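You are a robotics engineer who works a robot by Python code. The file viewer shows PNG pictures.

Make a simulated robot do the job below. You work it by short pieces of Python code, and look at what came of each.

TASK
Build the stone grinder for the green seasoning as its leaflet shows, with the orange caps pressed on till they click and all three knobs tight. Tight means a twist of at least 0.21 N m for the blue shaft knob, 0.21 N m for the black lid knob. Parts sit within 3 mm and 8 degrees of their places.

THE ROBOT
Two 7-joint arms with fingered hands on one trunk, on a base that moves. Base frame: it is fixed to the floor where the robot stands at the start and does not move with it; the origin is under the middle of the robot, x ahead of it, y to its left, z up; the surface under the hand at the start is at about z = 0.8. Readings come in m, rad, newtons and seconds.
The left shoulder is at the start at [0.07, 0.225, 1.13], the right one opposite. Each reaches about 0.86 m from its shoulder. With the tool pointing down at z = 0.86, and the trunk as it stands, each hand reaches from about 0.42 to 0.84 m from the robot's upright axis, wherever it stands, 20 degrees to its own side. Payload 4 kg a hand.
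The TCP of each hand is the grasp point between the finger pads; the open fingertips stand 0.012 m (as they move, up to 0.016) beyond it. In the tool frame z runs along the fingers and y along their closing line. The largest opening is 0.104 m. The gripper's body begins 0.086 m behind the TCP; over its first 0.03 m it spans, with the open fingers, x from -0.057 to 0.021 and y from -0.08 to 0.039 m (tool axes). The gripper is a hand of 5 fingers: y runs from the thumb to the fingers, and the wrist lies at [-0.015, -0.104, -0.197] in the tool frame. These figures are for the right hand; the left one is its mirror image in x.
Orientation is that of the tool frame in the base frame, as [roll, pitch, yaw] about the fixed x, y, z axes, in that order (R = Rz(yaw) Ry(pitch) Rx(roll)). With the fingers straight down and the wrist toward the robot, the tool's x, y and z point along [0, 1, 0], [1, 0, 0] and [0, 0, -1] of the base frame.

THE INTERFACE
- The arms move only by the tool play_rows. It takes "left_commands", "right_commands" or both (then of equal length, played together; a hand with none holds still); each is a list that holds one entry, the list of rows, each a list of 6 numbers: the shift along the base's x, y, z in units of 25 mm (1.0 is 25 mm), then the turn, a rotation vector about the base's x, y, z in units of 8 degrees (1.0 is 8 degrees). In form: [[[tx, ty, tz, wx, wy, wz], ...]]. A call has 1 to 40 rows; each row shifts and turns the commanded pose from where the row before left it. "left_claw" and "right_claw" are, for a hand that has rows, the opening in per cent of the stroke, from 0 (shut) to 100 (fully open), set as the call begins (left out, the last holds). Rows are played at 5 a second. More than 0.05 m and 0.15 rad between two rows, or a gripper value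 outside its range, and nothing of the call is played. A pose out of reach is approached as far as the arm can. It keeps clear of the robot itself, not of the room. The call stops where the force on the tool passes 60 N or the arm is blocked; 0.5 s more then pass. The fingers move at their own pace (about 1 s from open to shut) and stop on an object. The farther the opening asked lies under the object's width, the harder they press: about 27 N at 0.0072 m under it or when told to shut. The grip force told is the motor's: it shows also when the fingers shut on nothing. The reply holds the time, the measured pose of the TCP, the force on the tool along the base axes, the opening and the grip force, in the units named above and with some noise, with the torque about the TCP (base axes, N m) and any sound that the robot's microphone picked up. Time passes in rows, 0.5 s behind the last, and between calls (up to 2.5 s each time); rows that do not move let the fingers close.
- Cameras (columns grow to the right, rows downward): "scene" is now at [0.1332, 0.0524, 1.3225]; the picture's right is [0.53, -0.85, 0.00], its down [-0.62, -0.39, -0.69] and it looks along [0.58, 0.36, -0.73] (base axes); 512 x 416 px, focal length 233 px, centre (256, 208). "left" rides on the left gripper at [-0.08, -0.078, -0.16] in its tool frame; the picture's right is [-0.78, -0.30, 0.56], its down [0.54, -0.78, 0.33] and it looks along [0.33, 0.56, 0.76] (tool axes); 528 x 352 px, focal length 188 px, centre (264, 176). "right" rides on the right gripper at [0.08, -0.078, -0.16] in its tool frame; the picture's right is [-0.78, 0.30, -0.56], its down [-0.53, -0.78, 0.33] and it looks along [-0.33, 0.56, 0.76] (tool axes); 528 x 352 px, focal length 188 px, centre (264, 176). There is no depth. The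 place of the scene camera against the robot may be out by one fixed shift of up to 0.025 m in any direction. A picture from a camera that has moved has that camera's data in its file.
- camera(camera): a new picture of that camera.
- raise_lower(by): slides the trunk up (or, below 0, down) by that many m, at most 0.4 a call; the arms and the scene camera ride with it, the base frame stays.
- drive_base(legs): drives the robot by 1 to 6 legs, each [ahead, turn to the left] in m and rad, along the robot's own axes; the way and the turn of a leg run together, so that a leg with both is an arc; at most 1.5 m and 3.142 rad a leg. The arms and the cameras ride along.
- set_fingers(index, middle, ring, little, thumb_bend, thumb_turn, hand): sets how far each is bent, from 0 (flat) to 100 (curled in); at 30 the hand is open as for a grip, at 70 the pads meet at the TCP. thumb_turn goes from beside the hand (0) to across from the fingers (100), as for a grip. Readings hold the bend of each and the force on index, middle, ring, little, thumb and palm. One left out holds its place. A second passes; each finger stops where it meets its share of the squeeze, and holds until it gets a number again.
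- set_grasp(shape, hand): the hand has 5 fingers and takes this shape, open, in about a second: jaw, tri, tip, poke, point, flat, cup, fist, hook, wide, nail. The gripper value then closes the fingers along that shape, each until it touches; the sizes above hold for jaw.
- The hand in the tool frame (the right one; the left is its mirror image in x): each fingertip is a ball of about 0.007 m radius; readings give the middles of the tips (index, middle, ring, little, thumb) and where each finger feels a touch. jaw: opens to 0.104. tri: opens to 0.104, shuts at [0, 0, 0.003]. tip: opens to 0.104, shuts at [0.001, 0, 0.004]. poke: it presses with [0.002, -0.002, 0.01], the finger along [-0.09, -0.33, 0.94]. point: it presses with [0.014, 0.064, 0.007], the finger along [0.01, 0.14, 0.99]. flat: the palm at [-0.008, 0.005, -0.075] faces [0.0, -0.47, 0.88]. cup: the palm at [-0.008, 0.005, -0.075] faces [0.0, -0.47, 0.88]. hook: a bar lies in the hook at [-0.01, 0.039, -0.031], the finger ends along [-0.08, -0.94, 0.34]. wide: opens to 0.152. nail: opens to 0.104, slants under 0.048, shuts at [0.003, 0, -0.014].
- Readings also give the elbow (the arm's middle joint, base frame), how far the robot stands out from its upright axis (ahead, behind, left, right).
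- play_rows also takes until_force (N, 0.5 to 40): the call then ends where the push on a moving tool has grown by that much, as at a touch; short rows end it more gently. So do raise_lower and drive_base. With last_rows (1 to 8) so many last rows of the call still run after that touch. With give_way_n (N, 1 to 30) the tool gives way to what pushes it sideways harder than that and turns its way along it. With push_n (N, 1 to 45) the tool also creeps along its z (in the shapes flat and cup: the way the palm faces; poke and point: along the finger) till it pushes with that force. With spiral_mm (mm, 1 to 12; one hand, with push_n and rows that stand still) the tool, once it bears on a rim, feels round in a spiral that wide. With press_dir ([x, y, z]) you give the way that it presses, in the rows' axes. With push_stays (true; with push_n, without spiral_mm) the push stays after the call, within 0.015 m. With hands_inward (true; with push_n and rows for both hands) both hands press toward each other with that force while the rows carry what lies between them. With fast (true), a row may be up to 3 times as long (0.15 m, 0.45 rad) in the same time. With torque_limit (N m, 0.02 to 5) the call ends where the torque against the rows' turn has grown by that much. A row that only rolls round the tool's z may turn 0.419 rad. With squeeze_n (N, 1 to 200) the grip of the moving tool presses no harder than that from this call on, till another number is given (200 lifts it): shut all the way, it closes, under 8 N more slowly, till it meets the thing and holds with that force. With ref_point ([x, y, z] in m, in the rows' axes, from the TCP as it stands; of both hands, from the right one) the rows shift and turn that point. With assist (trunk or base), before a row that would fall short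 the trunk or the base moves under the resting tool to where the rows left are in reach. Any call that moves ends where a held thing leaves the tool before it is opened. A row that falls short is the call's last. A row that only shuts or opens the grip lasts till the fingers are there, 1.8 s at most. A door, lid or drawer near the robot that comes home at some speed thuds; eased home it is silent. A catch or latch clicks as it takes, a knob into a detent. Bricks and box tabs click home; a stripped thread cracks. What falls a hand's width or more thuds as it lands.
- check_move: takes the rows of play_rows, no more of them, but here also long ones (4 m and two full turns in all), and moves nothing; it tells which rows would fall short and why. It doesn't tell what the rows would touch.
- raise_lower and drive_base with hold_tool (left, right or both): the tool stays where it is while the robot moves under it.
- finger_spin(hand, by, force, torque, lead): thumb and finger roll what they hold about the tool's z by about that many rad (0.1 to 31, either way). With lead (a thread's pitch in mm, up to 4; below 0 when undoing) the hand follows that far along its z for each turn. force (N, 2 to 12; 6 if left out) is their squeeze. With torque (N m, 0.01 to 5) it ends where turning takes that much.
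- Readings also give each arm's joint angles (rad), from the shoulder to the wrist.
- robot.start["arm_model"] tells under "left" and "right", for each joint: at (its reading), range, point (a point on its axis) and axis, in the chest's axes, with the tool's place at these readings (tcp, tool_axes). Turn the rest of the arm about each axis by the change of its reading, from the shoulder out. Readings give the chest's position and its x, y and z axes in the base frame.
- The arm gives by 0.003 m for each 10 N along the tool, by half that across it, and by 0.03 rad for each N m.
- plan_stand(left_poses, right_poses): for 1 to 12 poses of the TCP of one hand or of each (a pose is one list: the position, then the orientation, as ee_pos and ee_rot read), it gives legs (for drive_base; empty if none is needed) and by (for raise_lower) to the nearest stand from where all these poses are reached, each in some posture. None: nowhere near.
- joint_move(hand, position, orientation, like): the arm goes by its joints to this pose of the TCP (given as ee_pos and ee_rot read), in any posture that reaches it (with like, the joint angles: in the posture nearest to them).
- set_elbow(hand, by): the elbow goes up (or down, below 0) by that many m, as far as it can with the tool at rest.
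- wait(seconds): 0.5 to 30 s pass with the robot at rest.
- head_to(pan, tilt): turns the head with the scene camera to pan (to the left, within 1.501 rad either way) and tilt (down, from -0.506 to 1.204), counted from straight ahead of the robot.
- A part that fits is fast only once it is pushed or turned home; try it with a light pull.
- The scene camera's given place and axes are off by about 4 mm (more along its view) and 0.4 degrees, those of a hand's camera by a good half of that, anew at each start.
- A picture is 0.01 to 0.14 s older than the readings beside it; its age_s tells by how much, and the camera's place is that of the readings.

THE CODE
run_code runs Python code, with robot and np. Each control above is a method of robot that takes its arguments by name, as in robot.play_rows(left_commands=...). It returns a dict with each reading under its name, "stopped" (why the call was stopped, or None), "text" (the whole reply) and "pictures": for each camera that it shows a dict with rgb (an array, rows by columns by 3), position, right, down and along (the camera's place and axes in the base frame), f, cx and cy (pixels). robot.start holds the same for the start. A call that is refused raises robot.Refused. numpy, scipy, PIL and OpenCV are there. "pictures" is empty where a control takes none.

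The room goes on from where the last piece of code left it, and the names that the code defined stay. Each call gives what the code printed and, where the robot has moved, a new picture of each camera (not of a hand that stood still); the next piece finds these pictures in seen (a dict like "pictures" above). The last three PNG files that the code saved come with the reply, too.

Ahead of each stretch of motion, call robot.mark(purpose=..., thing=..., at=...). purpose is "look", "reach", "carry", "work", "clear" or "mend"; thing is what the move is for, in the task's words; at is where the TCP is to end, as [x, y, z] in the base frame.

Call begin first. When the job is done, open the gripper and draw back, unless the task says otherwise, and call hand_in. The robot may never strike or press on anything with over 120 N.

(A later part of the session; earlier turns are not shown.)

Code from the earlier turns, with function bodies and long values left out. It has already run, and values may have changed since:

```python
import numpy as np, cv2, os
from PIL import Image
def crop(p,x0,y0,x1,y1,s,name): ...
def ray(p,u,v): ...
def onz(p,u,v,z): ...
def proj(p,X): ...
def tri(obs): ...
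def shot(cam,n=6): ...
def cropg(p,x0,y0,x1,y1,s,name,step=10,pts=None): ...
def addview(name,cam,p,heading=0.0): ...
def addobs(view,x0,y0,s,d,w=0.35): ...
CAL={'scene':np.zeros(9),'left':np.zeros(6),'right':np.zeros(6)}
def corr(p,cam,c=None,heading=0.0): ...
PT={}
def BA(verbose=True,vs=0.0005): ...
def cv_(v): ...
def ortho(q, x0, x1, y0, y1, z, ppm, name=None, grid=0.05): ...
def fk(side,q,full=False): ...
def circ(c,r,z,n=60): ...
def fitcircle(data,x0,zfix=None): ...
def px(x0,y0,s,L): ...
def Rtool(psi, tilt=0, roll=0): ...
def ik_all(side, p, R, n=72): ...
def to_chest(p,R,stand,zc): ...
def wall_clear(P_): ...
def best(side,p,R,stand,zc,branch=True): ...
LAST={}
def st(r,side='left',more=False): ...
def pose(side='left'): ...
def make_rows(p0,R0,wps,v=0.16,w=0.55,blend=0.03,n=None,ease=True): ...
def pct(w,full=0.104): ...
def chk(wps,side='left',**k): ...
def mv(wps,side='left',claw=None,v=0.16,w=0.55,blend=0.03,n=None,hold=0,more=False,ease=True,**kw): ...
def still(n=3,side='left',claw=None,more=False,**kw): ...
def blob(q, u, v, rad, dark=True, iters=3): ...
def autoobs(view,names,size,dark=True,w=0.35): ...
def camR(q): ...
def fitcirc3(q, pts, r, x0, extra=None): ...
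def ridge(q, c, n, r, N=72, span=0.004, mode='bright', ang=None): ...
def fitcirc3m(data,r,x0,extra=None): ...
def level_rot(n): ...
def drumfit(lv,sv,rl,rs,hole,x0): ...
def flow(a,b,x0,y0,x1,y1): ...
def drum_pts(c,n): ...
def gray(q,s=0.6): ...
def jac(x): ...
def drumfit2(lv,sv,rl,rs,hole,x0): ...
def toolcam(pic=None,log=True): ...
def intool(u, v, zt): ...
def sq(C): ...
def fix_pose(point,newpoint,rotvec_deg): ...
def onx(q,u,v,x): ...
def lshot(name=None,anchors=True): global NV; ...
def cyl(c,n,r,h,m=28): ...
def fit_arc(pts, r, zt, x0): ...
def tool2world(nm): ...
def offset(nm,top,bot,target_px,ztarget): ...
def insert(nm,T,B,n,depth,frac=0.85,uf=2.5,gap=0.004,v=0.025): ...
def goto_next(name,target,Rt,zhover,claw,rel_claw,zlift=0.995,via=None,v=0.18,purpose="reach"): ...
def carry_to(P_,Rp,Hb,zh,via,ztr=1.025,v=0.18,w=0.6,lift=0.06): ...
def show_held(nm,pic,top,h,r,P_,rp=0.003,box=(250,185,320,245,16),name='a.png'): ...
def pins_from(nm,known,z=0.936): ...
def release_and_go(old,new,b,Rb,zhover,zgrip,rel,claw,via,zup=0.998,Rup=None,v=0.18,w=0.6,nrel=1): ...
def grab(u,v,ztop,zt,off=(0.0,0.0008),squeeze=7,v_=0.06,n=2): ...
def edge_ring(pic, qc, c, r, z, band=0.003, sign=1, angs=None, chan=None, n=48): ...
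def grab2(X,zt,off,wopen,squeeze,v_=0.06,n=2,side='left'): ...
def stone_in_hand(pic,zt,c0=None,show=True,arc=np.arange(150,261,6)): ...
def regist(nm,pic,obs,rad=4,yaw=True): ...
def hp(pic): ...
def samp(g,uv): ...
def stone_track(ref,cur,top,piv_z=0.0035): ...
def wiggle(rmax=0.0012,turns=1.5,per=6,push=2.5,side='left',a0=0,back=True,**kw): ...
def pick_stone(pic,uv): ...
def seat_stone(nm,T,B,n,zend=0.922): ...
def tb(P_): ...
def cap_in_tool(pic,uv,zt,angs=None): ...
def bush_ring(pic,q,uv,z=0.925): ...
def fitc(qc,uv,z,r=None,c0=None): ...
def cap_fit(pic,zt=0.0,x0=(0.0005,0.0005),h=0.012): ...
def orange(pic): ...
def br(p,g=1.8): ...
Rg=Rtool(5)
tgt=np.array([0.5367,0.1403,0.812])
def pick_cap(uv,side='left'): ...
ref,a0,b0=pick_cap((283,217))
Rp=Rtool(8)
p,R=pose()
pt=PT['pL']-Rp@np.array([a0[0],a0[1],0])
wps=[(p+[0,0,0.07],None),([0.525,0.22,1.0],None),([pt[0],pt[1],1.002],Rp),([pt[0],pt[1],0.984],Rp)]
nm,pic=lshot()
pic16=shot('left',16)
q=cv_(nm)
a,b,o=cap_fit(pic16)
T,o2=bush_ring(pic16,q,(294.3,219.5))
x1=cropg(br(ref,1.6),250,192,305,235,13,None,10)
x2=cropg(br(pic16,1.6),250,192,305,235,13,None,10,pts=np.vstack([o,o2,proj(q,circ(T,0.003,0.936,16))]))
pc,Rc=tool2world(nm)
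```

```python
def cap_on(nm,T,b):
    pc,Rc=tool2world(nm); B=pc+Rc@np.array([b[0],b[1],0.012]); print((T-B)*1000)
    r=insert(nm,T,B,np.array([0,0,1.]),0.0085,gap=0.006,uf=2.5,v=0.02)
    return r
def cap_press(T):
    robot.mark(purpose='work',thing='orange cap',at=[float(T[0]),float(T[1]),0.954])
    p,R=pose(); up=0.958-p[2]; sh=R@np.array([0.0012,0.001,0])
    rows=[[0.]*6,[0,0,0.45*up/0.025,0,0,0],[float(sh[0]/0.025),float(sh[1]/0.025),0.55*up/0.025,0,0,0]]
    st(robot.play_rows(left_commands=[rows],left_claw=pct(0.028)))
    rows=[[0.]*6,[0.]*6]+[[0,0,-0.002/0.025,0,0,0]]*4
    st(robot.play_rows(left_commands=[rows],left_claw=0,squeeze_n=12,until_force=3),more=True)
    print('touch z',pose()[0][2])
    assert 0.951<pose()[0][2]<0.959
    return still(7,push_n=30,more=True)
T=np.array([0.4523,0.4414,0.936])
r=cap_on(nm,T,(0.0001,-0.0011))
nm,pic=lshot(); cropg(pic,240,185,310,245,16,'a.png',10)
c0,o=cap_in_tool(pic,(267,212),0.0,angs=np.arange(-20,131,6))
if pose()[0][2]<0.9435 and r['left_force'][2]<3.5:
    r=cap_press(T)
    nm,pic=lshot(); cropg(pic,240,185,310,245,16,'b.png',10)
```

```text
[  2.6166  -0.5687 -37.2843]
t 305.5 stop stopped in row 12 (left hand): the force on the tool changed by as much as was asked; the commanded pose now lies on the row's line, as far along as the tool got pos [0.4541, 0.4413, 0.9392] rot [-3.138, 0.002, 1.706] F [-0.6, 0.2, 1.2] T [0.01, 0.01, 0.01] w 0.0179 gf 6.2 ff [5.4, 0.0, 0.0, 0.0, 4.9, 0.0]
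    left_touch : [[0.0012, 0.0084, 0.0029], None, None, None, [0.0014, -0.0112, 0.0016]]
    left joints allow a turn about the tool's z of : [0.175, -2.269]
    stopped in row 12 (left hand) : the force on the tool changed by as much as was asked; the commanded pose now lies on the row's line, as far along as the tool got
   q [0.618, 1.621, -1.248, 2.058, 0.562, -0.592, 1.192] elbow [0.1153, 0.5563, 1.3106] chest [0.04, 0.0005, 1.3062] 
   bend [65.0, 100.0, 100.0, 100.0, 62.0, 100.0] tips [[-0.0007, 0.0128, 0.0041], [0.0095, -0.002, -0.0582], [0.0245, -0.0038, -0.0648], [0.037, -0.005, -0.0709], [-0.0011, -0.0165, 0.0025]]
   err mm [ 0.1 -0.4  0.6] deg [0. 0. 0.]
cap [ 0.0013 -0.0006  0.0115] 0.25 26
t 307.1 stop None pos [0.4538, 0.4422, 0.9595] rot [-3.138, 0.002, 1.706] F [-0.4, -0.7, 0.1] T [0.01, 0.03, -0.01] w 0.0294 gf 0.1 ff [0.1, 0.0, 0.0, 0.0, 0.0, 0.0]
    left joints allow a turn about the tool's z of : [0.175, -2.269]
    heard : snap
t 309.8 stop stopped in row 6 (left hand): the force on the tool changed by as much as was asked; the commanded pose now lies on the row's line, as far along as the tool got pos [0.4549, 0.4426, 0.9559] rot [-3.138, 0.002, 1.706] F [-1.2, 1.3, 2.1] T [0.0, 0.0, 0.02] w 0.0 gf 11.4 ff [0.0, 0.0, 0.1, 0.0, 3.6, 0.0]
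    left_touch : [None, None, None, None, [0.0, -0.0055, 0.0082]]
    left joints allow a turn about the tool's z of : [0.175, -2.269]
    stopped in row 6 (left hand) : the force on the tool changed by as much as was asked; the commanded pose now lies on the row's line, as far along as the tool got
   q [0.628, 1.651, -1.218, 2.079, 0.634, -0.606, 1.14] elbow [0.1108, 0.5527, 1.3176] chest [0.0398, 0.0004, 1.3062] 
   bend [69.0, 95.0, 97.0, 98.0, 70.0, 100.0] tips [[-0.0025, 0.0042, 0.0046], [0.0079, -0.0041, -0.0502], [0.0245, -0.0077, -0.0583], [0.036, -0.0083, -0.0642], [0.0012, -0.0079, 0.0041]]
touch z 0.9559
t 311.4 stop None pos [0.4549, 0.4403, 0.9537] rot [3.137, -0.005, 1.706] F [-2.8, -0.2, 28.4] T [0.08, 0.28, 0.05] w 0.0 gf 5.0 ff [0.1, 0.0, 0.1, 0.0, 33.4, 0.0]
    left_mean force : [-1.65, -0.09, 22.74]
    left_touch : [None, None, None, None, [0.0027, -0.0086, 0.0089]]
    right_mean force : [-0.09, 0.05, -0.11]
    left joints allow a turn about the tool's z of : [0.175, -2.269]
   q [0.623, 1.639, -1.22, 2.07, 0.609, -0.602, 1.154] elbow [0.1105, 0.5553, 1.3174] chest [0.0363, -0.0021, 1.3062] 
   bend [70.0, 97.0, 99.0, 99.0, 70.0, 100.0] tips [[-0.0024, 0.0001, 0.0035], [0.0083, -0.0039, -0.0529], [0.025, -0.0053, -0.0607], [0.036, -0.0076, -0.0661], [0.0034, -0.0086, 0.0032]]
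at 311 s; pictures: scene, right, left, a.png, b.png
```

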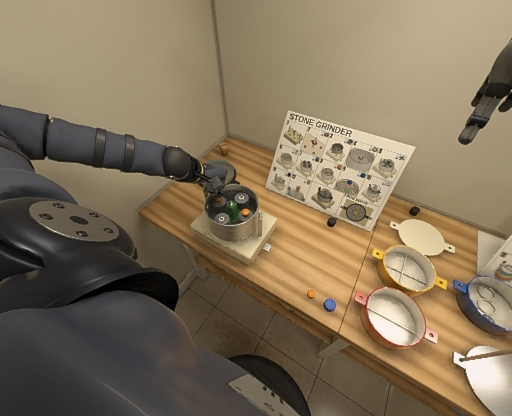

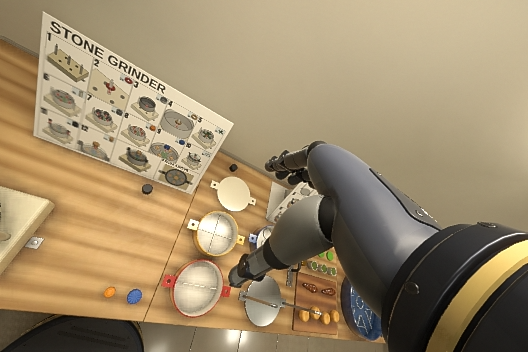

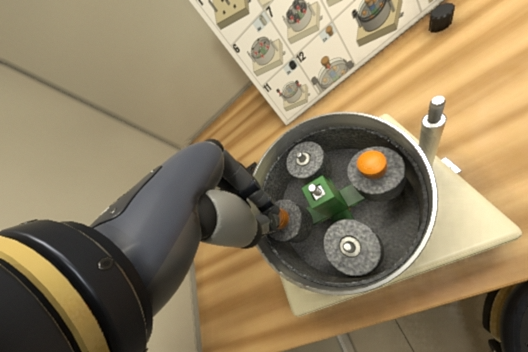

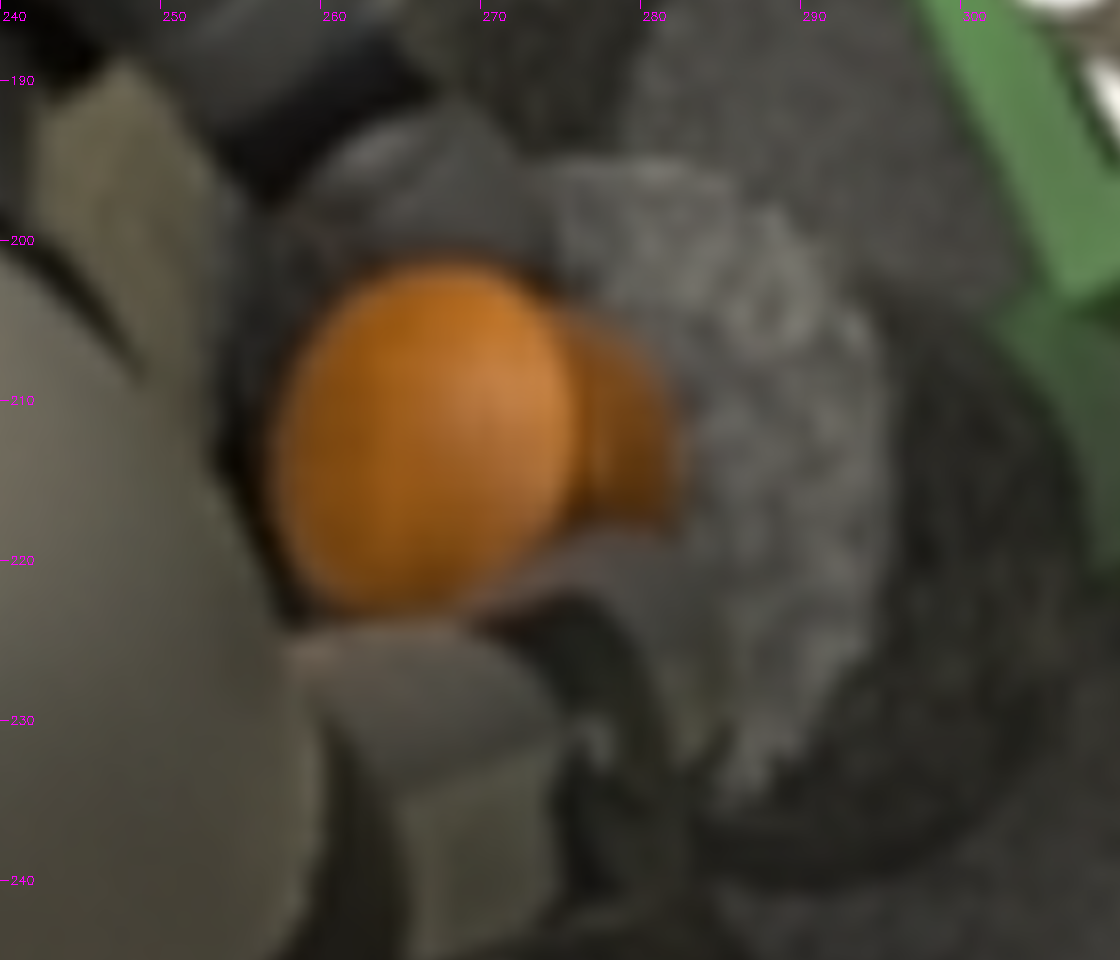

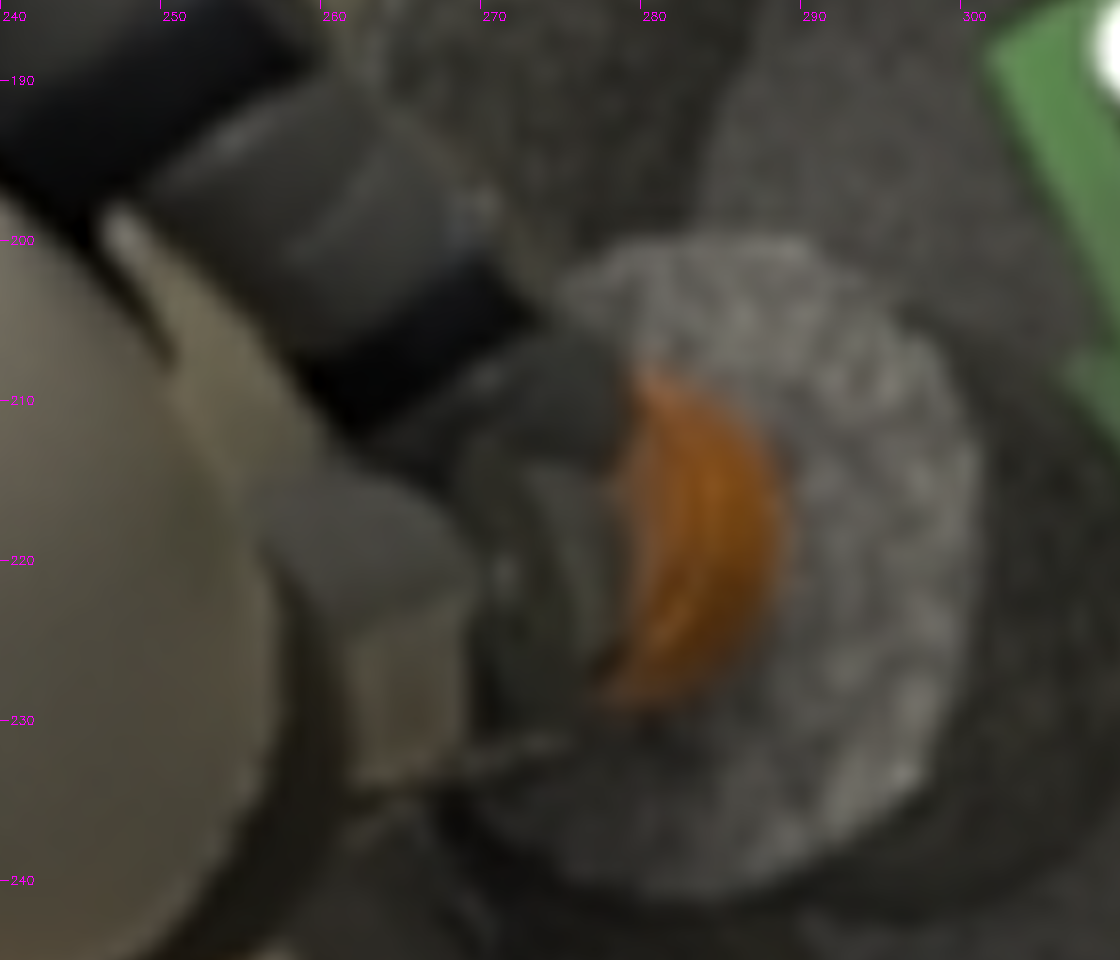

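```python
def cap_pull():
    p,R=pose(); sh=R@np.array([-0.0005,-0.001,0])
    st(robot.play_rows(left_commands=[[[0,0,0.010/0.025,0,0,0],[0,0,0.010/0.025,0,0,0]]]))
    p,R=pose()
    mv([(p+sh+[0,0,0.0005],None),([p[0]+sh[0],p[1]+sh[1],0.9415],None)],v=0.04,ease=False,blend=0.001,claw=pct(0.031),n=3)
    r0=still(3,claw=0,squeeze_n=10,more=True)
    r=st(robot.play_rows(left_commands=[[[0,0,0.0015/0.025,0,0,0]]*3+[[0.]*6]*4]),more=True)
    return r
p0=shot('left',6)
r=cap_pull()
nm,pic=lshot(); cropg(pic,240,185,310,245,16,'a.png',10)
```

```text
t 312.3 stop None pos [0.4537, 0.4407, 0.9591] rot [-3.139, 0.001, 1.707] F [0.3, 0.6, 1.0] T [0.01, 0.0, 0.02] w 0.0 gf 7.5 ff [0.0, 0.0, 0.0, 0.0, 0.0, 0.1]
    left joints allow a turn about the tool's z of : [0.175, -2.269]
t 313.4 stop None pos [0.454, 0.4419, 0.9411] rot [-3.141, 0.001, 1.707] F [-0.2, -0.1, 0.0] T [-0.02, 0.0, -0.01] w 0.0349 gf 0.0 ff [0.0, 0.0, 0.0, 0.0, 0.0, 0.1]
    left joints allow a turn about the tool's z of : [0.175, -2.269]
   err mm [ 1.2  1.8 -0.4] deg [ 0.02 -0.11  0.  ]
t 315.3 stop None pos [0.4543, 0.4421, 0.9412] rot [-3.141, 0.001, 1.707] F [-0.1, -1.6, 0.0] T [-0.02, -0.03, 0.01] w 0.0156 gf 4.4 ff [4.9, 0.1, 0.1, 0.0, 4.9, 0.0]
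    left_mean force : [-0.36, -0.53, 0.17]
    left_touch : [[0.0003, 0.009, 0.0041], None, None, None, [0.0008, -0.0129, 0.0032]]
    right_mean force : [-0.13, 0.02, 0.0]
    left joints allow a turn about the tool's z of : [0.175, -2.269]
   q [0.607, 1.627, -1.234, 2.061, 0.567, -0.592, 1.189] elbow [0.1153, 0.555, 1.313] chest [0.0404, 0.0004, 1.3078] 
   bend [64.0, 99.0, 100.0, 100.0, 62.0, 100.0] tips [[-0.0006, 0.0135, 0.0041], [0.0078, -0.0029, -0.0541], [0.0253, -0.0064, -0.0633], [0.0359, -0.0065, -0.0678], [-0.0003, -0.0181, 0.0028]]
t 316.9 stop None pos [0.4538, 0.4414, 0.9433] rot [-3.139, 0.001, 1.707] F [-0.1, -1.3, -6.9] T [0.02, 0.0, -0.02] w 0.0145 gf 10.2 ff [8.9, 0.0, 0.1, 0.0, 8.9, 0.0]
    left_mean force : [-0.71, -1.27, -5.34]
    left_touch : [[-0.0004, 0.008, 0.0028], None, None, None, [0.0, -0.0123, 0.0028]]
    right_mean force : [-0.11, 0.06, 0.22]
    left joints allow a turn about the tool's z of : [0.175, -2.269]
   q [0.609, 1.632, -1.229, 2.065, 0.579, -0.595, 1.18] elbow [0.1163, 0.5565, 1.3117] chest [0.0409, 0.0008, 1.3078] 
   bend [65.0, 100.0, 100.0, 100.0, 63.0, 100.0] tips [[-0.0012, 0.0122, 0.0046], [0.0078, -0.0023, -0.0581], [0.0249, -0.0036, -0.0665], [0.0368, -0.0052, -0.071], [0.0001, -0.0181, 0.0029]]
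at 317 s; pictures: scene, right, left, a.png
```

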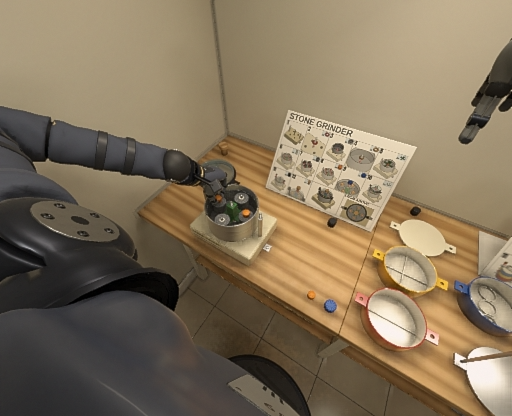

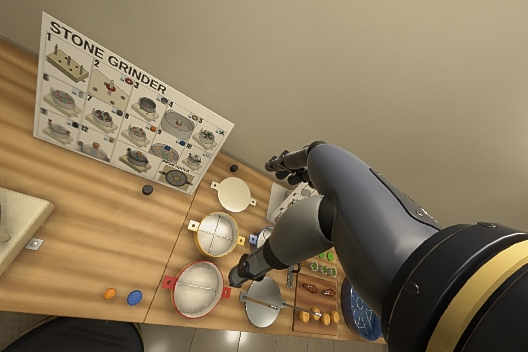

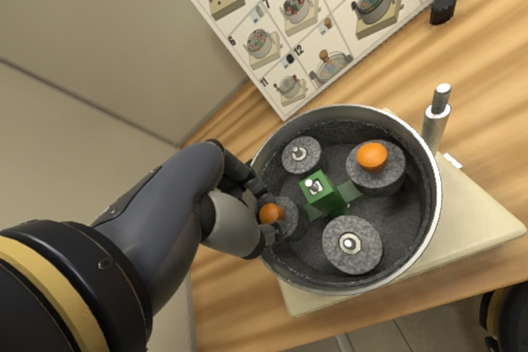

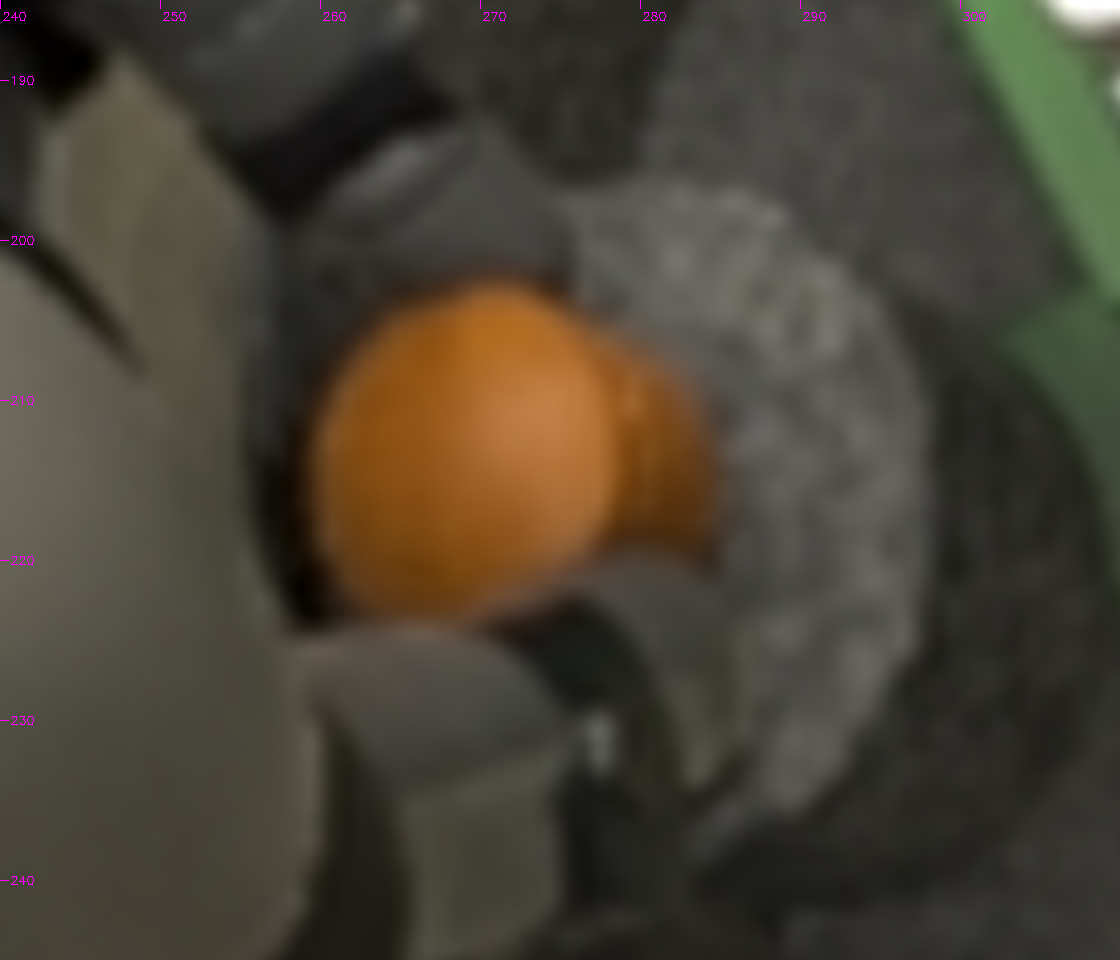

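```python
robot.mark(purpose='clear',thing='orange cap',at=[0.4538,0.4414,0.997])
st(robot.play_rows(left_commands=[[[0,0,-0.003/0.025,0,0,0],[0.]*6]],left_claw=pct(0.032)))
p,R=pose()
robot.mark(purpose='reach',thing='orange cap',at=[0.4335,0.0658,0.812])
Rg=Rtool(-55)
tgt=np.array([0.4335,0.0658,0.812])
wps=[(p+[0,0,0.06],None),([0.435,0.17,0.995],Rtool(-40)),([tgt[0],tgt[1]+0.005,0.90],Rg),([tgt[0],tgt[1],0.845],Rg)]
chk(wps+[(tgt,Rg)],v=0.2,w=0.7,blend=0.02)
mv(wps,v=0.2,w=0.7,blend=0.02,more=True)
nm,pic=lshot(); print(proj(cv_(nm),tgt[None])); cropg(pic,240,185,310,245,16,'a.png',10)
```

```text
t 317.8 stop None pos [0.4537, 0.4409, 0.9431] rot [3.141, 0.001, 1.708] F [-0.4, -0.8, -0.4] T [-0.02, -0.03, 0.0] w 0.025 gf 0.1 ff [0.1, 0.0, 0.0, 0.0, 0.0, 0.0]
    left joints allow a turn about the tool's z of : [0.175, -2.269]
16 rows; every row is in reach
t 321.4 stop None pos [0.4339, 0.0675, 0.8442] rot [-3.14, -0.004, 0.611] F [0.6, 0.6, 0.9] T [-0.03, -0.03, 0.02] w 0.0302 gf 0.0 ff [0.1, 0.0, 0.1, 0.0, 0.0, 0.0]
    left joints allow a turn about the tool's z of : [3.665, -2.094]
   q [0.616, 0.757, -1.339, 1.969, 0.576, -0.799, 0.323] elbow [0.2608, 0.4367, 1.1] chest [0.0405, 0.0002, 1.3079] 
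   bend [56.0, 93.0, 95.0, 96.0, 58.0, 100.0] tips [[-0.0007, 0.0236, 0.0055], [0.0093, -0.0038, -0.0467], [0.0252, -0.0073, -0.0562], [0.0361, -0.0086, -0.0599], [0.0001, -0.0249, 0.0031]]
   err mm [ 0.4  1.7 -0.8] deg [ 0.21 -0.14  0.01]
[[283.7868 216.3973]]
at 321 s; pictures: scene, left, a.png
```

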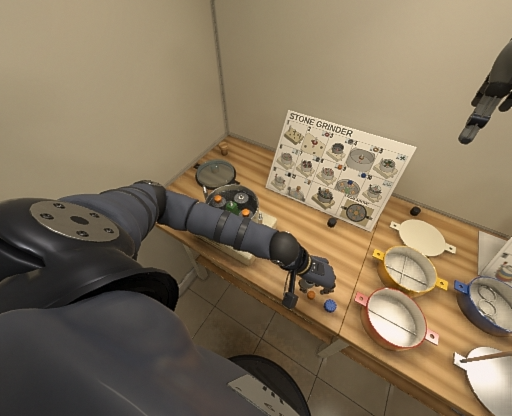

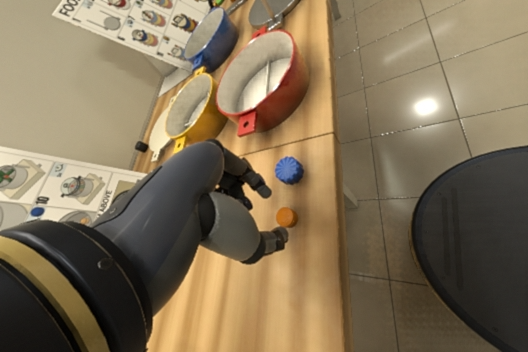

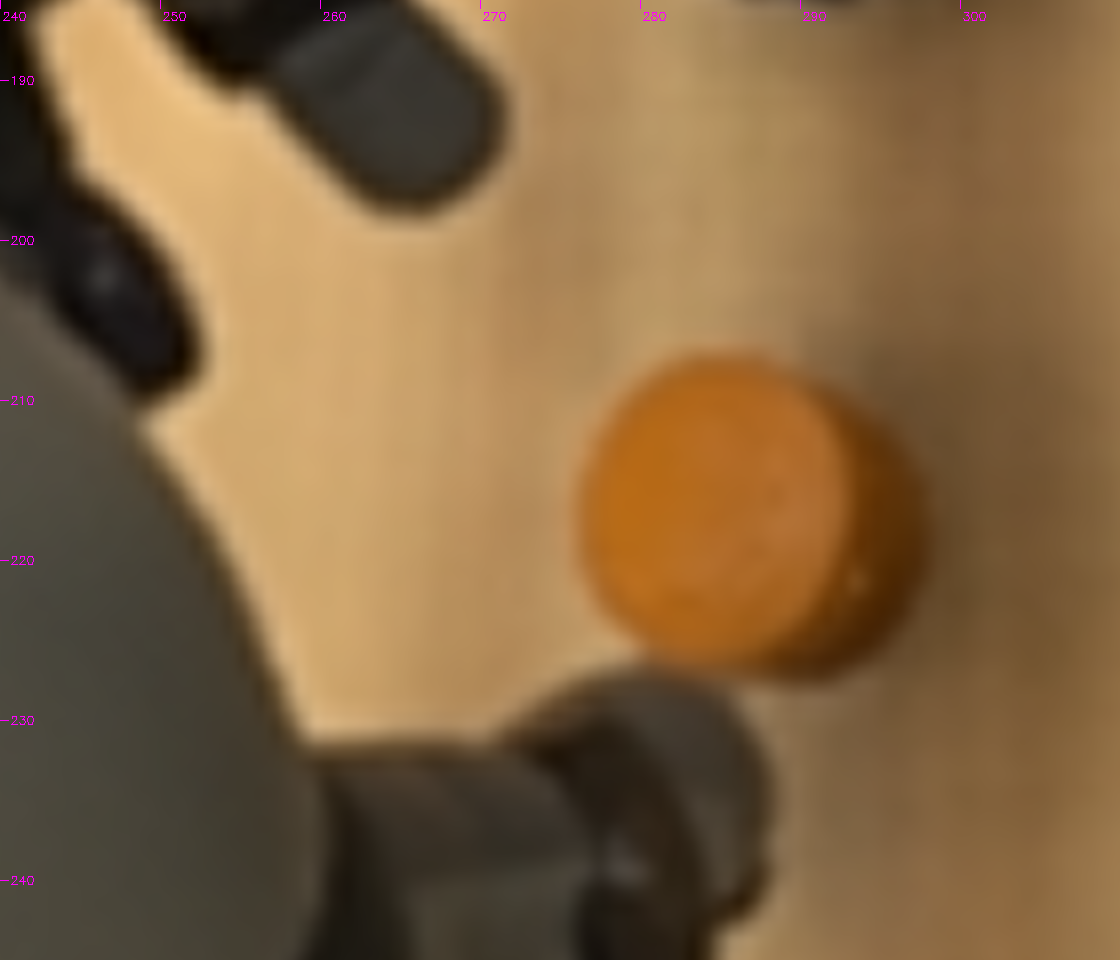

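```python
ref,a0,b0=pick_cap((284.7,216.8))
robot.mark(purpose='carry',thing='orange cap',at=[0.406,0.382,0.941])
Rp=Rtool(-66)
p,R=pose(); pt=PT['pN']-Rp@np.array([a0[0],a0[1],0])
wps=[(p+[0,0,0.07],None),([0.42,0.18,1.0],None),([pt[0],pt[1],1.002],Rp),([pt[0],pt[1],0.984],Rp)]
chk(wps,v=0.18,w=0.6,blend=0.025); mv(wps,v=0.18,w=0.6,blend=0.025,more=True)
nm,pic=lshot(); print(proj(cv_(nm),np.array([PT[k] for k in ['pF','pL','pN','pR','shaft']])))
pic16=shot('left',12); q=cv_(nm)
a,b,o=cap_fit(pic16)
T,o2=bush_ring(pic16,q,proj(q,np.array([[*PT['pN'][:2],0.925]]))[0]); T,o2=bush_ring(pic16,q,proj(q,np.array([[*T[:2],0.925]]))[0])
cropg(br(pic16,1.5),245,188,310,240,18,'a.png',10,pts=np.vstack([o,o2,proj(q,circ(T,0.003,0.936,16))]))
```

```text
cap [-0.0019 -0.0011  0.0105] 0.45 38
t 322.9 stop None pos [0.4336, 0.0668, 0.8133] rot [-3.141, -0.005, 0.612] F [0.4, 0.4, 1.8] T [-0.02, -0.03, 0.0] w 0.0302 gf 0.0 ff [1.6, 0.0, 0.1, 0.0, 0.0, 0.0]
    left_touch : [[-0.003, 0.026, 0.0136], None, None, None, None]
    left joints allow a turn about the tool's z of : [3.665, -2.269]
   q [0.572, 0.728, -1.351, 1.881, 0.536, -0.73, 0.307] elbow [0.2565, 0.4287, 1.0907] chest [0.0404, 0.0004, 1.3079] 
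   bend [56.0, 93.0, 95.0, 96.0, 58.0, 100.0] tips [[0.0001, 0.024, 0.0044], [0.0093, -0.0038, -0.0467], [0.0252, -0.0073, -0.0562], [0.0361, -0.0086, -0.0599], [0.0001, -0.0249, 0.0031]]
   err mm [ 1.2 -0.6  1.1] deg [-0.01 -0.08  0.06]
t 324.6 stop None pos [0.4308, 0.0674, 0.8122] rot [-3.141, -0.004, 0.612] F [0.5, -0.9, 1.6] T [-0.04, -0.02, -0.05] w 0.014 gf 9.8 ff [12.0, 0.1, 0.1, 0.1, 9.9, 0.0]
    left_mean force : [0.49, -0.42, 2.31]
    left_touch : [[-0.0012, 0.0098, 0.0047], None, None, None, [-0.0007, -0.0117, 0.0028]]
    right_mean force : [-0.15, 0.03, 0.06]
    left joints allow a turn about the tool's z of : [3.665, -2.269]
   q [0.571, 0.728, -1.351, 1.883, 0.538, -0.73, 0.307] elbow [0.2565, 0.4287, 1.0907] chest [0.0404, 0.0001, 1.3079] 
   bend [64.0, 98.0, 100.0, 100.0, 63.0, 100.0] tips [[-0.0004, 0.0133, 0.0037], [0.0083, -0.003, -0.0545], [0.0247, -0.0091, -0.063], [0.0363, -0.0079, -0.068], [-0.0001, -0.0172, 0.0035]]
dome [-0.0004 -0.001 ] 0.46 bottom [ 0.     -0.0013] 0.55
15 rows; every row is in reach
t 328.0 stop None pos [0.4086, 0.3803, 0.9847] rot [-3.139, 0.005, 0.42] F [-1.0, -0.1, 0.2] T [-0.04, -0.04, 0.03] w 0.0132 gf 10.2 ff [10.0, 0.0, 0.1, 0.0, 9.9, 0.0]
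    left_touch : [[-0.0001, 0.0087, 0.0041], None, None, None, [-0.0003, -0.0122, 0.0017]]
    left joints allow a turn about the tool's z of : [2.618, -0.524]
   q [0.731, 1.648, -1.189, 1.948, 2.126, -0.777, -1.22] elbow [0.1125, 0.5538, 1.3195] chest [0.0408, 0.0004, 1.3079] 
   bend [64.0, 100.0, 100.0, 100.0, 64.0, 100.0] tips [[-0.0004, 0.0133, 0.0037], [0.0079, -0.0019, -0.0581], [0.0256, -0.0045, -0.0655], [0.0366, -0.0063, -0.0696], [-0.0001, -0.0172, 0.0035]]
   err mm [ 1.8 -1.2  0.7] deg [0.02 0.32 0.06]
[[226.8964 235.6215]
 [258.3202 274.1712]
 [291.9615 221.7594]
 [253.9521 192.1484]
 [246.4957 226.8213]]
dome [-0.0002 -0.0011] 0.37 bottom [-0.0004 -0.0008] 0.34
bush ring [0.4067 0.3832] 0.33
bush ring [0.4067 0.3832] 0.33
at 328 s; pictures: scene, left, a.png
```

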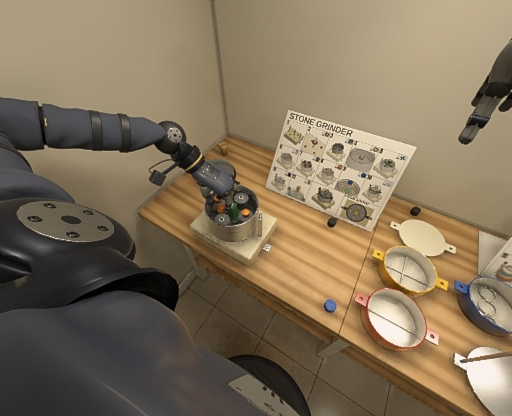

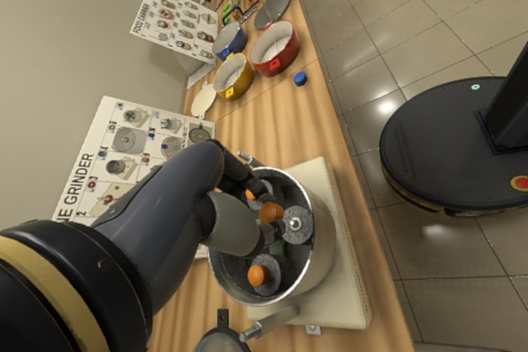

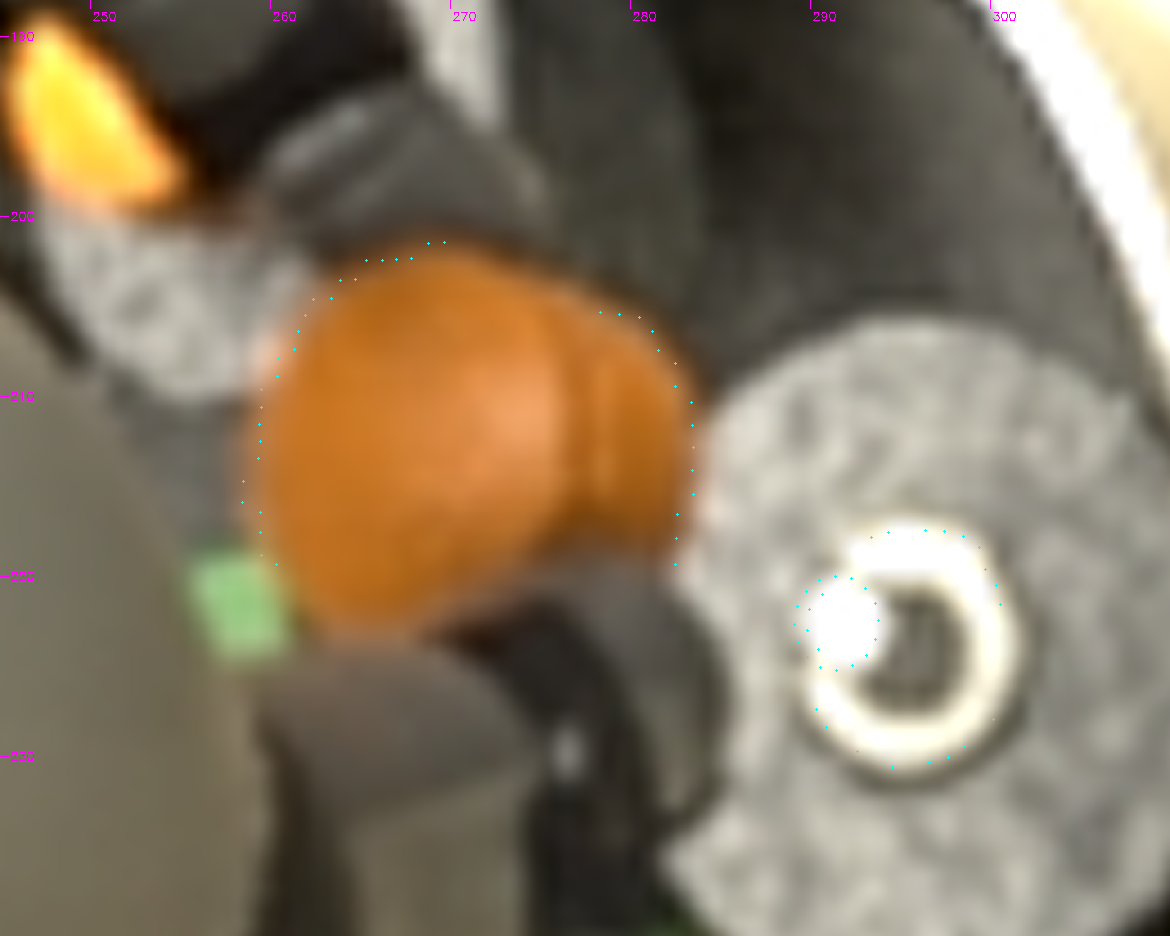

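```python
T=(T+onz(q,291.8,222.4,0.936))/2; print(T)
r=cap_on(nm,T,(-0.0003,-0.001))
nm,pic=lshot(); cropg(pic,240,185,310,245,16,'a.png',10)
c0,o=cap_in_tool(pic,(267,212),0.0,angs=np.arange(-20,131,6))
if pose()[0][2]<0.9435 and r['left_force'][2]<3.5:
    r=cap_press(T)
    nm,pic=lshot(); cropg(pic,240,185,310,245,16,'b.png',10)
```

```text
[0.4065 0.3831 0.936 ]
[ -2.3822   3.233  -35.5897]
t 330.7 stop None pos [0.4059, 0.3828, 0.9402] rot [-3.137, 0.005, 0.42] F [-0.2, 1.1, 1.5] T [-0.02, -0.02, 0.02] w 0.0132 gf 10.0 ff [10.2, 0.0, 0.0, 0.0, 10.3, 0.0]
    left_touch : [[-0.0002, 0.009, 0.0037], None, None, None, [0.0001, -0.0115, 0.0021]]
    left joints allow a turn about the tool's z of : [2.618, -0.349]
   q [0.675, 1.588, -1.243, 1.883, 2.133, -0.7, -1.304] elbow [0.1228, 0.5517, 1.2983] chest [0.0405, 0.0005, 1.3079] 
   bend [64.0, 100.0, 100.0, 100.0, 64.0, 100.0] tips [[-0.0004, 0.0133, 0.0037], [0.0079, -0.0019, -0.0581], [0.0256, -0.0045, -0.0655], [0.0366, -0.0063, -0.0696], [-0.0001, -0.0172, 0.0035]]
   err mm [-0.3 -0.7 -0.4] deg [ 0.1   0.05 -0.  ]
cap [ 0.0003 -0.0005  0.0109] 0.31 26
t 332.6 stop None pos [0.4065, 0.3839, 0.957] rot [-3.137, 0.004, 0.42] F [-0.1, 0.7, 0.4] T [-0.01, -0.01, -0.03] w 0.0262 gf 0.1 ff [0.1, 0.1, 0.0, 0.1, 0.0, 0.0]
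    left joints allow a turn about the tool's z of : [2.618, -0.349]
t 334.8 stop stopped in row 6 (left hand): the force on the tool changed by as much as was asked; the commanded pose now lies on the row's line, as far along as the tool got pos [0.4057, 0.3828, 0.955] rot [-3.137, 0.005, 0.42] F [-0.7, -0.3, 1.2] T [0.01, 0.0, 0.0] w 0.0 gf 5.2 ff [0.0, 0.0, 0.1, 0.1, 0.0, 0.0]
    left joints allow a turn about the tool's z of : [2.618, -0.349]
    stopped in row 6 (left hand) : the force on the tool changed by as much as was asked; the commanded pose now lies on the row's line, as far along as the tool got
   q [0.689, 1.611, -1.218, 1.904, 2.131, -0.728, -1.276] elbow [0.117, 0.5558, 1.3085] chest [0.0405, 0.0003, 1.3078] 
   bend [70.0, 97.0, 99.0, 100.0, 70.0, 100.0] tips [[-0.0024, 0.0014, 0.0032], [0.0089, -0.0037, -0.053], [0.0254, -0.0058, -0.0607], [0.0362, -0.0069, -0.0659], [0.0007, -0.0077, 0.0037]]
touch z 0.955
t 336.5 stop None pos [0.4073, 0.3832, 0.9535] rot [-3.134, -0.003, 0.421] F [-3.7, 0.2, 28.3] T [0.21, 0.13, 0.02] w 0.0 gf 4.6 ff [15.0, 0.0, 0.0, 0.0, 26.8, 0.0]
    left_mean force : [-2.7, 0.66, 22.88]
    left_touch : [[-0.0007, 0.001, 0.0073], None, None, None, [0.0014, -0.0086, 0.0089]]
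    right_mean force : [0.04, 0.13, 0.03]
    left joints allow a turn about the tool's z of : [2.618, -0.349]
    heard : snap
   q [0.682, 1.602, -1.218, 1.895, 2.124, -0.716, -1.278] elbow [0.1208, 0.5536, 1.3072] chest [0.0363, -0.0022, 1.3069] 
   bend [70.0, 97.0, 98.0, 99.0, 70.0, 100.0] tips [[-0.002, 0.001, 0.003], [0.0089, -0.0037, -0.053], [0.0249, -0.0056, -0.06], [0.0362, -0.0069, -0.0659], [0.0009, -0.009, 0.0038]]
at 336 s; pictures: scene, right, left, a.png, b.png
```

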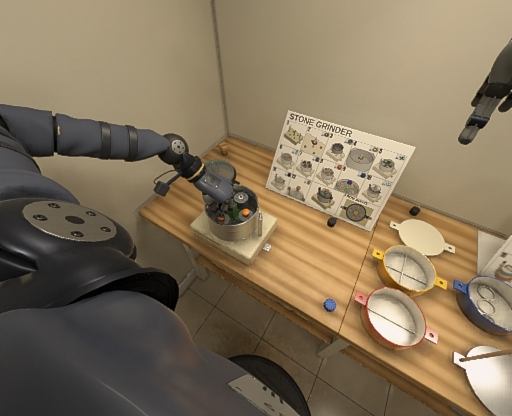

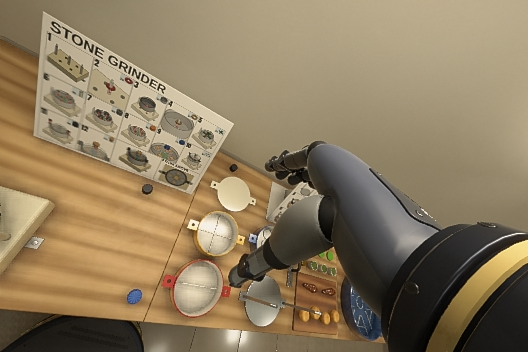

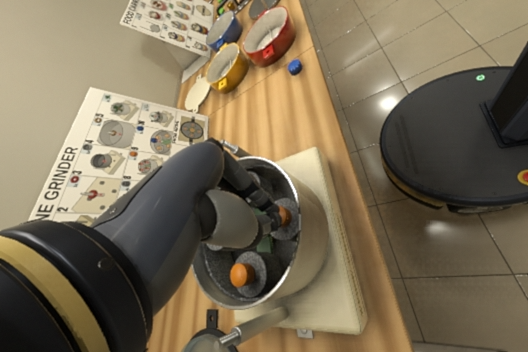

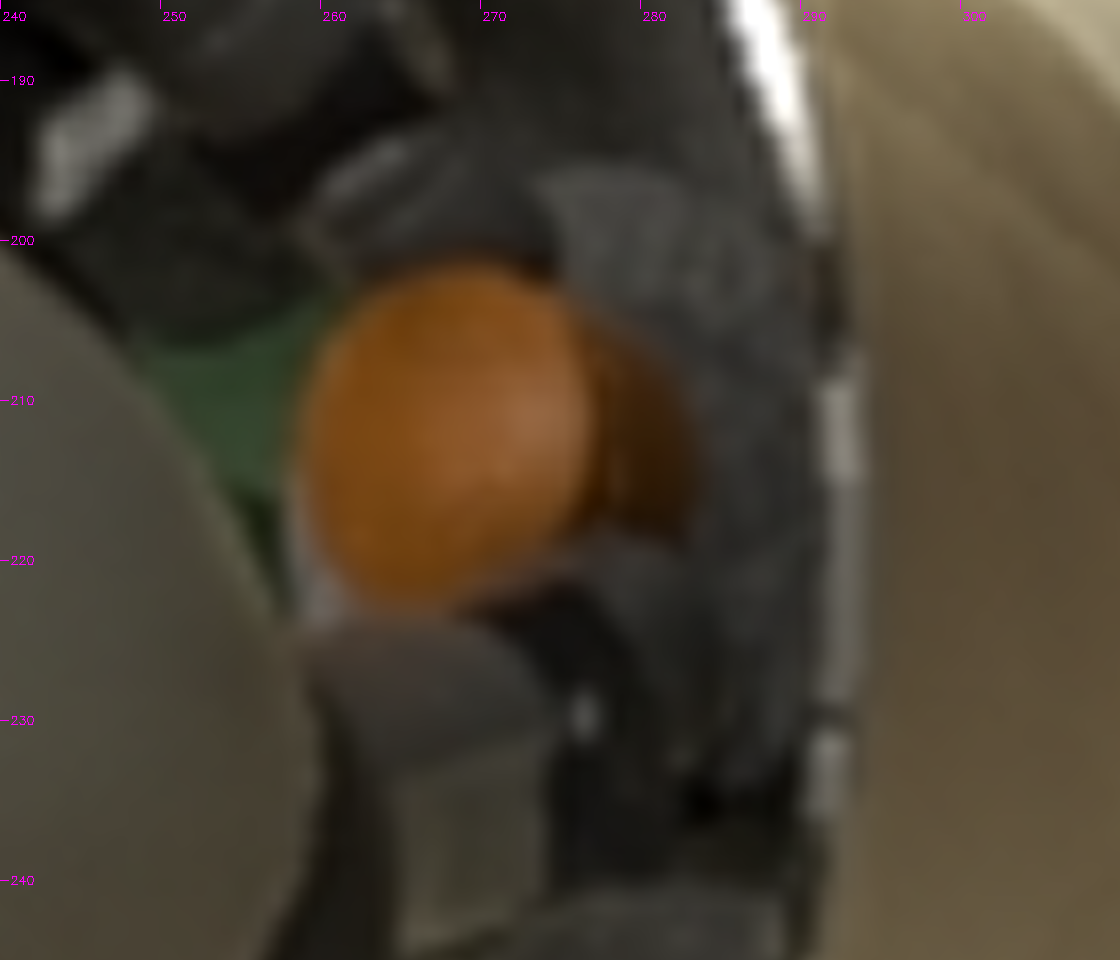

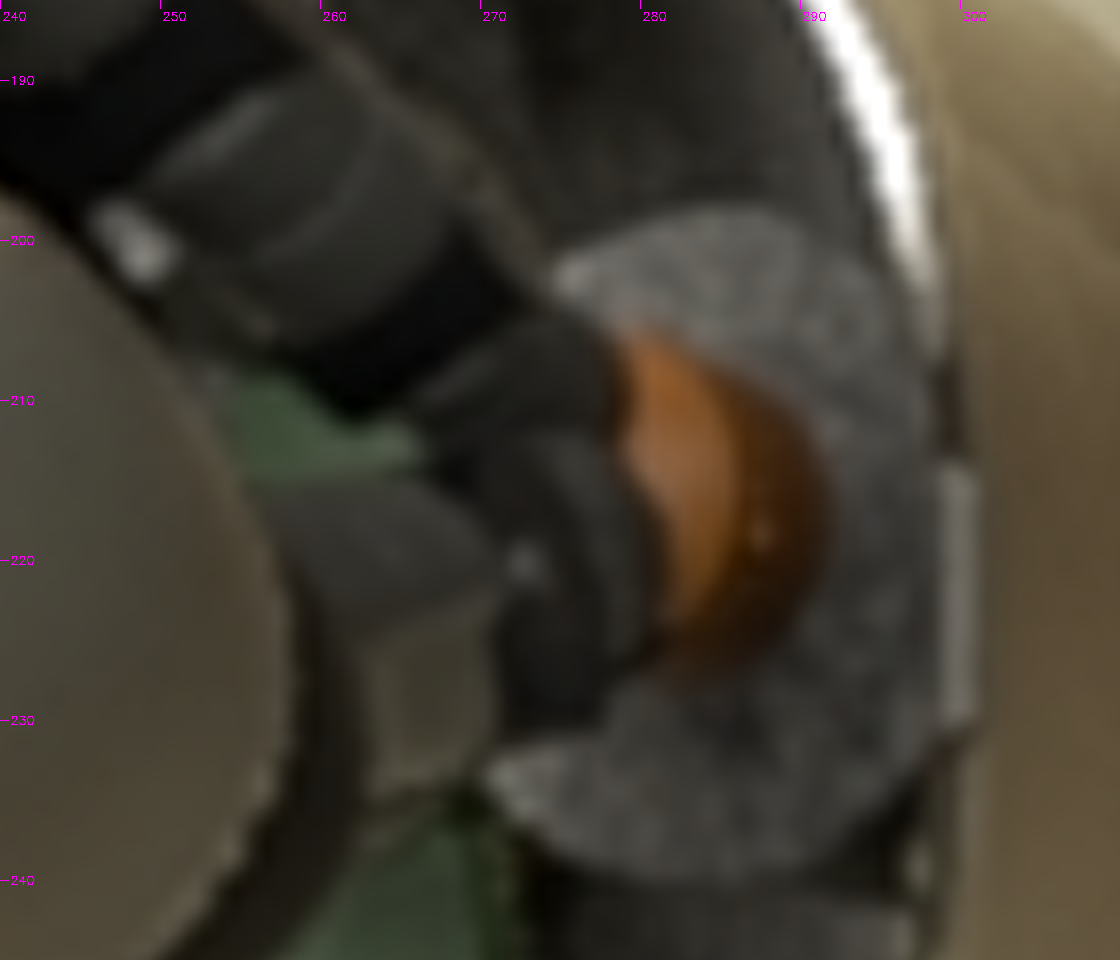

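```python
def tri2(obs):
    A=np.zeros((3,3));b=np.zeros(3)
    for k,u,v in obs:
        o,d=ray(cv_(k),u,v); d=d/np.linalg.norm(d); M=np.eye(3)-np.outer(d,d); A+=M; b+=M@o
    X=np.linalg.solve(A,b); return X,[np.round(proj(cv_(k),X[None])[0]-[u,v],1) for k,u,v in obs]
print('FC TL',tri2([('s1',208.4,97.2),('L10',104,86)]))
print('FC BL',onz(cv_('L10'),192.5,102,0.802))
print('foot',onz(cv_('s1'),213,159.5,0.801),onz(cv_('L10'),166,120,0.801))
print('rod1',tri2([('s1',277,181),('L10',199,1)]))
print(CAL)
p,R=pose('right'); print(p,LAST['right_joint angles'])
Rl=Rtool(42,25)
for tcp in ([0.79,-0.16,1.0],[0.80,-0.2,1.02],[0.78,-0.15,0.98]):
    tcp=np.array(tcp); wr=tcp+Rl@np.array([-0.015,-0.104,-0.197]); cam=tcp+Rl@np.array([0.08,-0.078,-0.16])
    print('wrist',wr,np.linalg.norm(wr-[0.11,-0.225,1.306]),'cam',cam, best('right',tcp,Rl,(0.04,0,0),1.306))
    chk([(tcp,Rl)],side='right',v=0.2)
```

```text
FC TL (array([ 0.9592, -0.2748,  1.0628]), [array([0.2, 0.5]), array([-0.6, -0.2])])
FC BL [ 0.8193 -0.3072  0.802 ]
foot [ 1.0012 -0.2689  0.801 ] [ 1.017  -0.3682  0.801 ]
rod1 (array([ 0.5296, -0.2984,  0.9954]), [array([-0.5, -2.1]), array([1.9, 0.5])])
{'scene': array([ 0.0026,  0.0022, -0.0084,  0.0016,  0.0009,  0.0068,  0.0038, -0.0092, -0.0043]), 'left': array([-0.0008,  0.0002,  0.0056, -0.0023, -0.0025,  0.0029]), 'right': array([ 0.    ,  0.0024,  0.0048, -0.0017,  0.0038,  0.0012])}
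[ 0.5862 -0.0003  1.3152] [1.831, 0.267, -1.26, 1.59, -1.946, 1.768, -1.915]
wrist [ 0.6681 -0.2899  1.1346] 0.5874474758322323 cam [ 0.6337 -0.1931  1.112 ] (np.float64(0.9166562333996886), array([ 1.2982,  0.5708, -1.6271,  0.9516, -0.685 ,  0.3624,  2.0537]), array([ 0.3874, -0.3867,  1.2272]))
13 rows; every row is in reach
wrist [ 0.6781 -0.3299  1.1546] 0.5972391566791508 cam [ 0.6437 -0.2331  1.132 ] (np.float64(0.8369185590205177), array([ 1.3523,  0.5971, -1.6711,  0.8718, -0.5277,  0.4611,  1.9288]), array([ 0.3867, -0.3943,  1.2424]))
13 rows; every row is in reach
wrist [ 0.6581 -0.2799  1.1146] 0.583172366282307 cam [ 0.6237 -0.1831  1.092 ] (np.float64(0.9491760596797381), array([ 1.2555,  0.5703, -1.6153,  0.9842, -0.7073,  0.3166,  2.0528]), array([ 0.3839, -0.3866,  1.2156]))
13 rows; every row is in reach
at 336 s; pictures: scene
```

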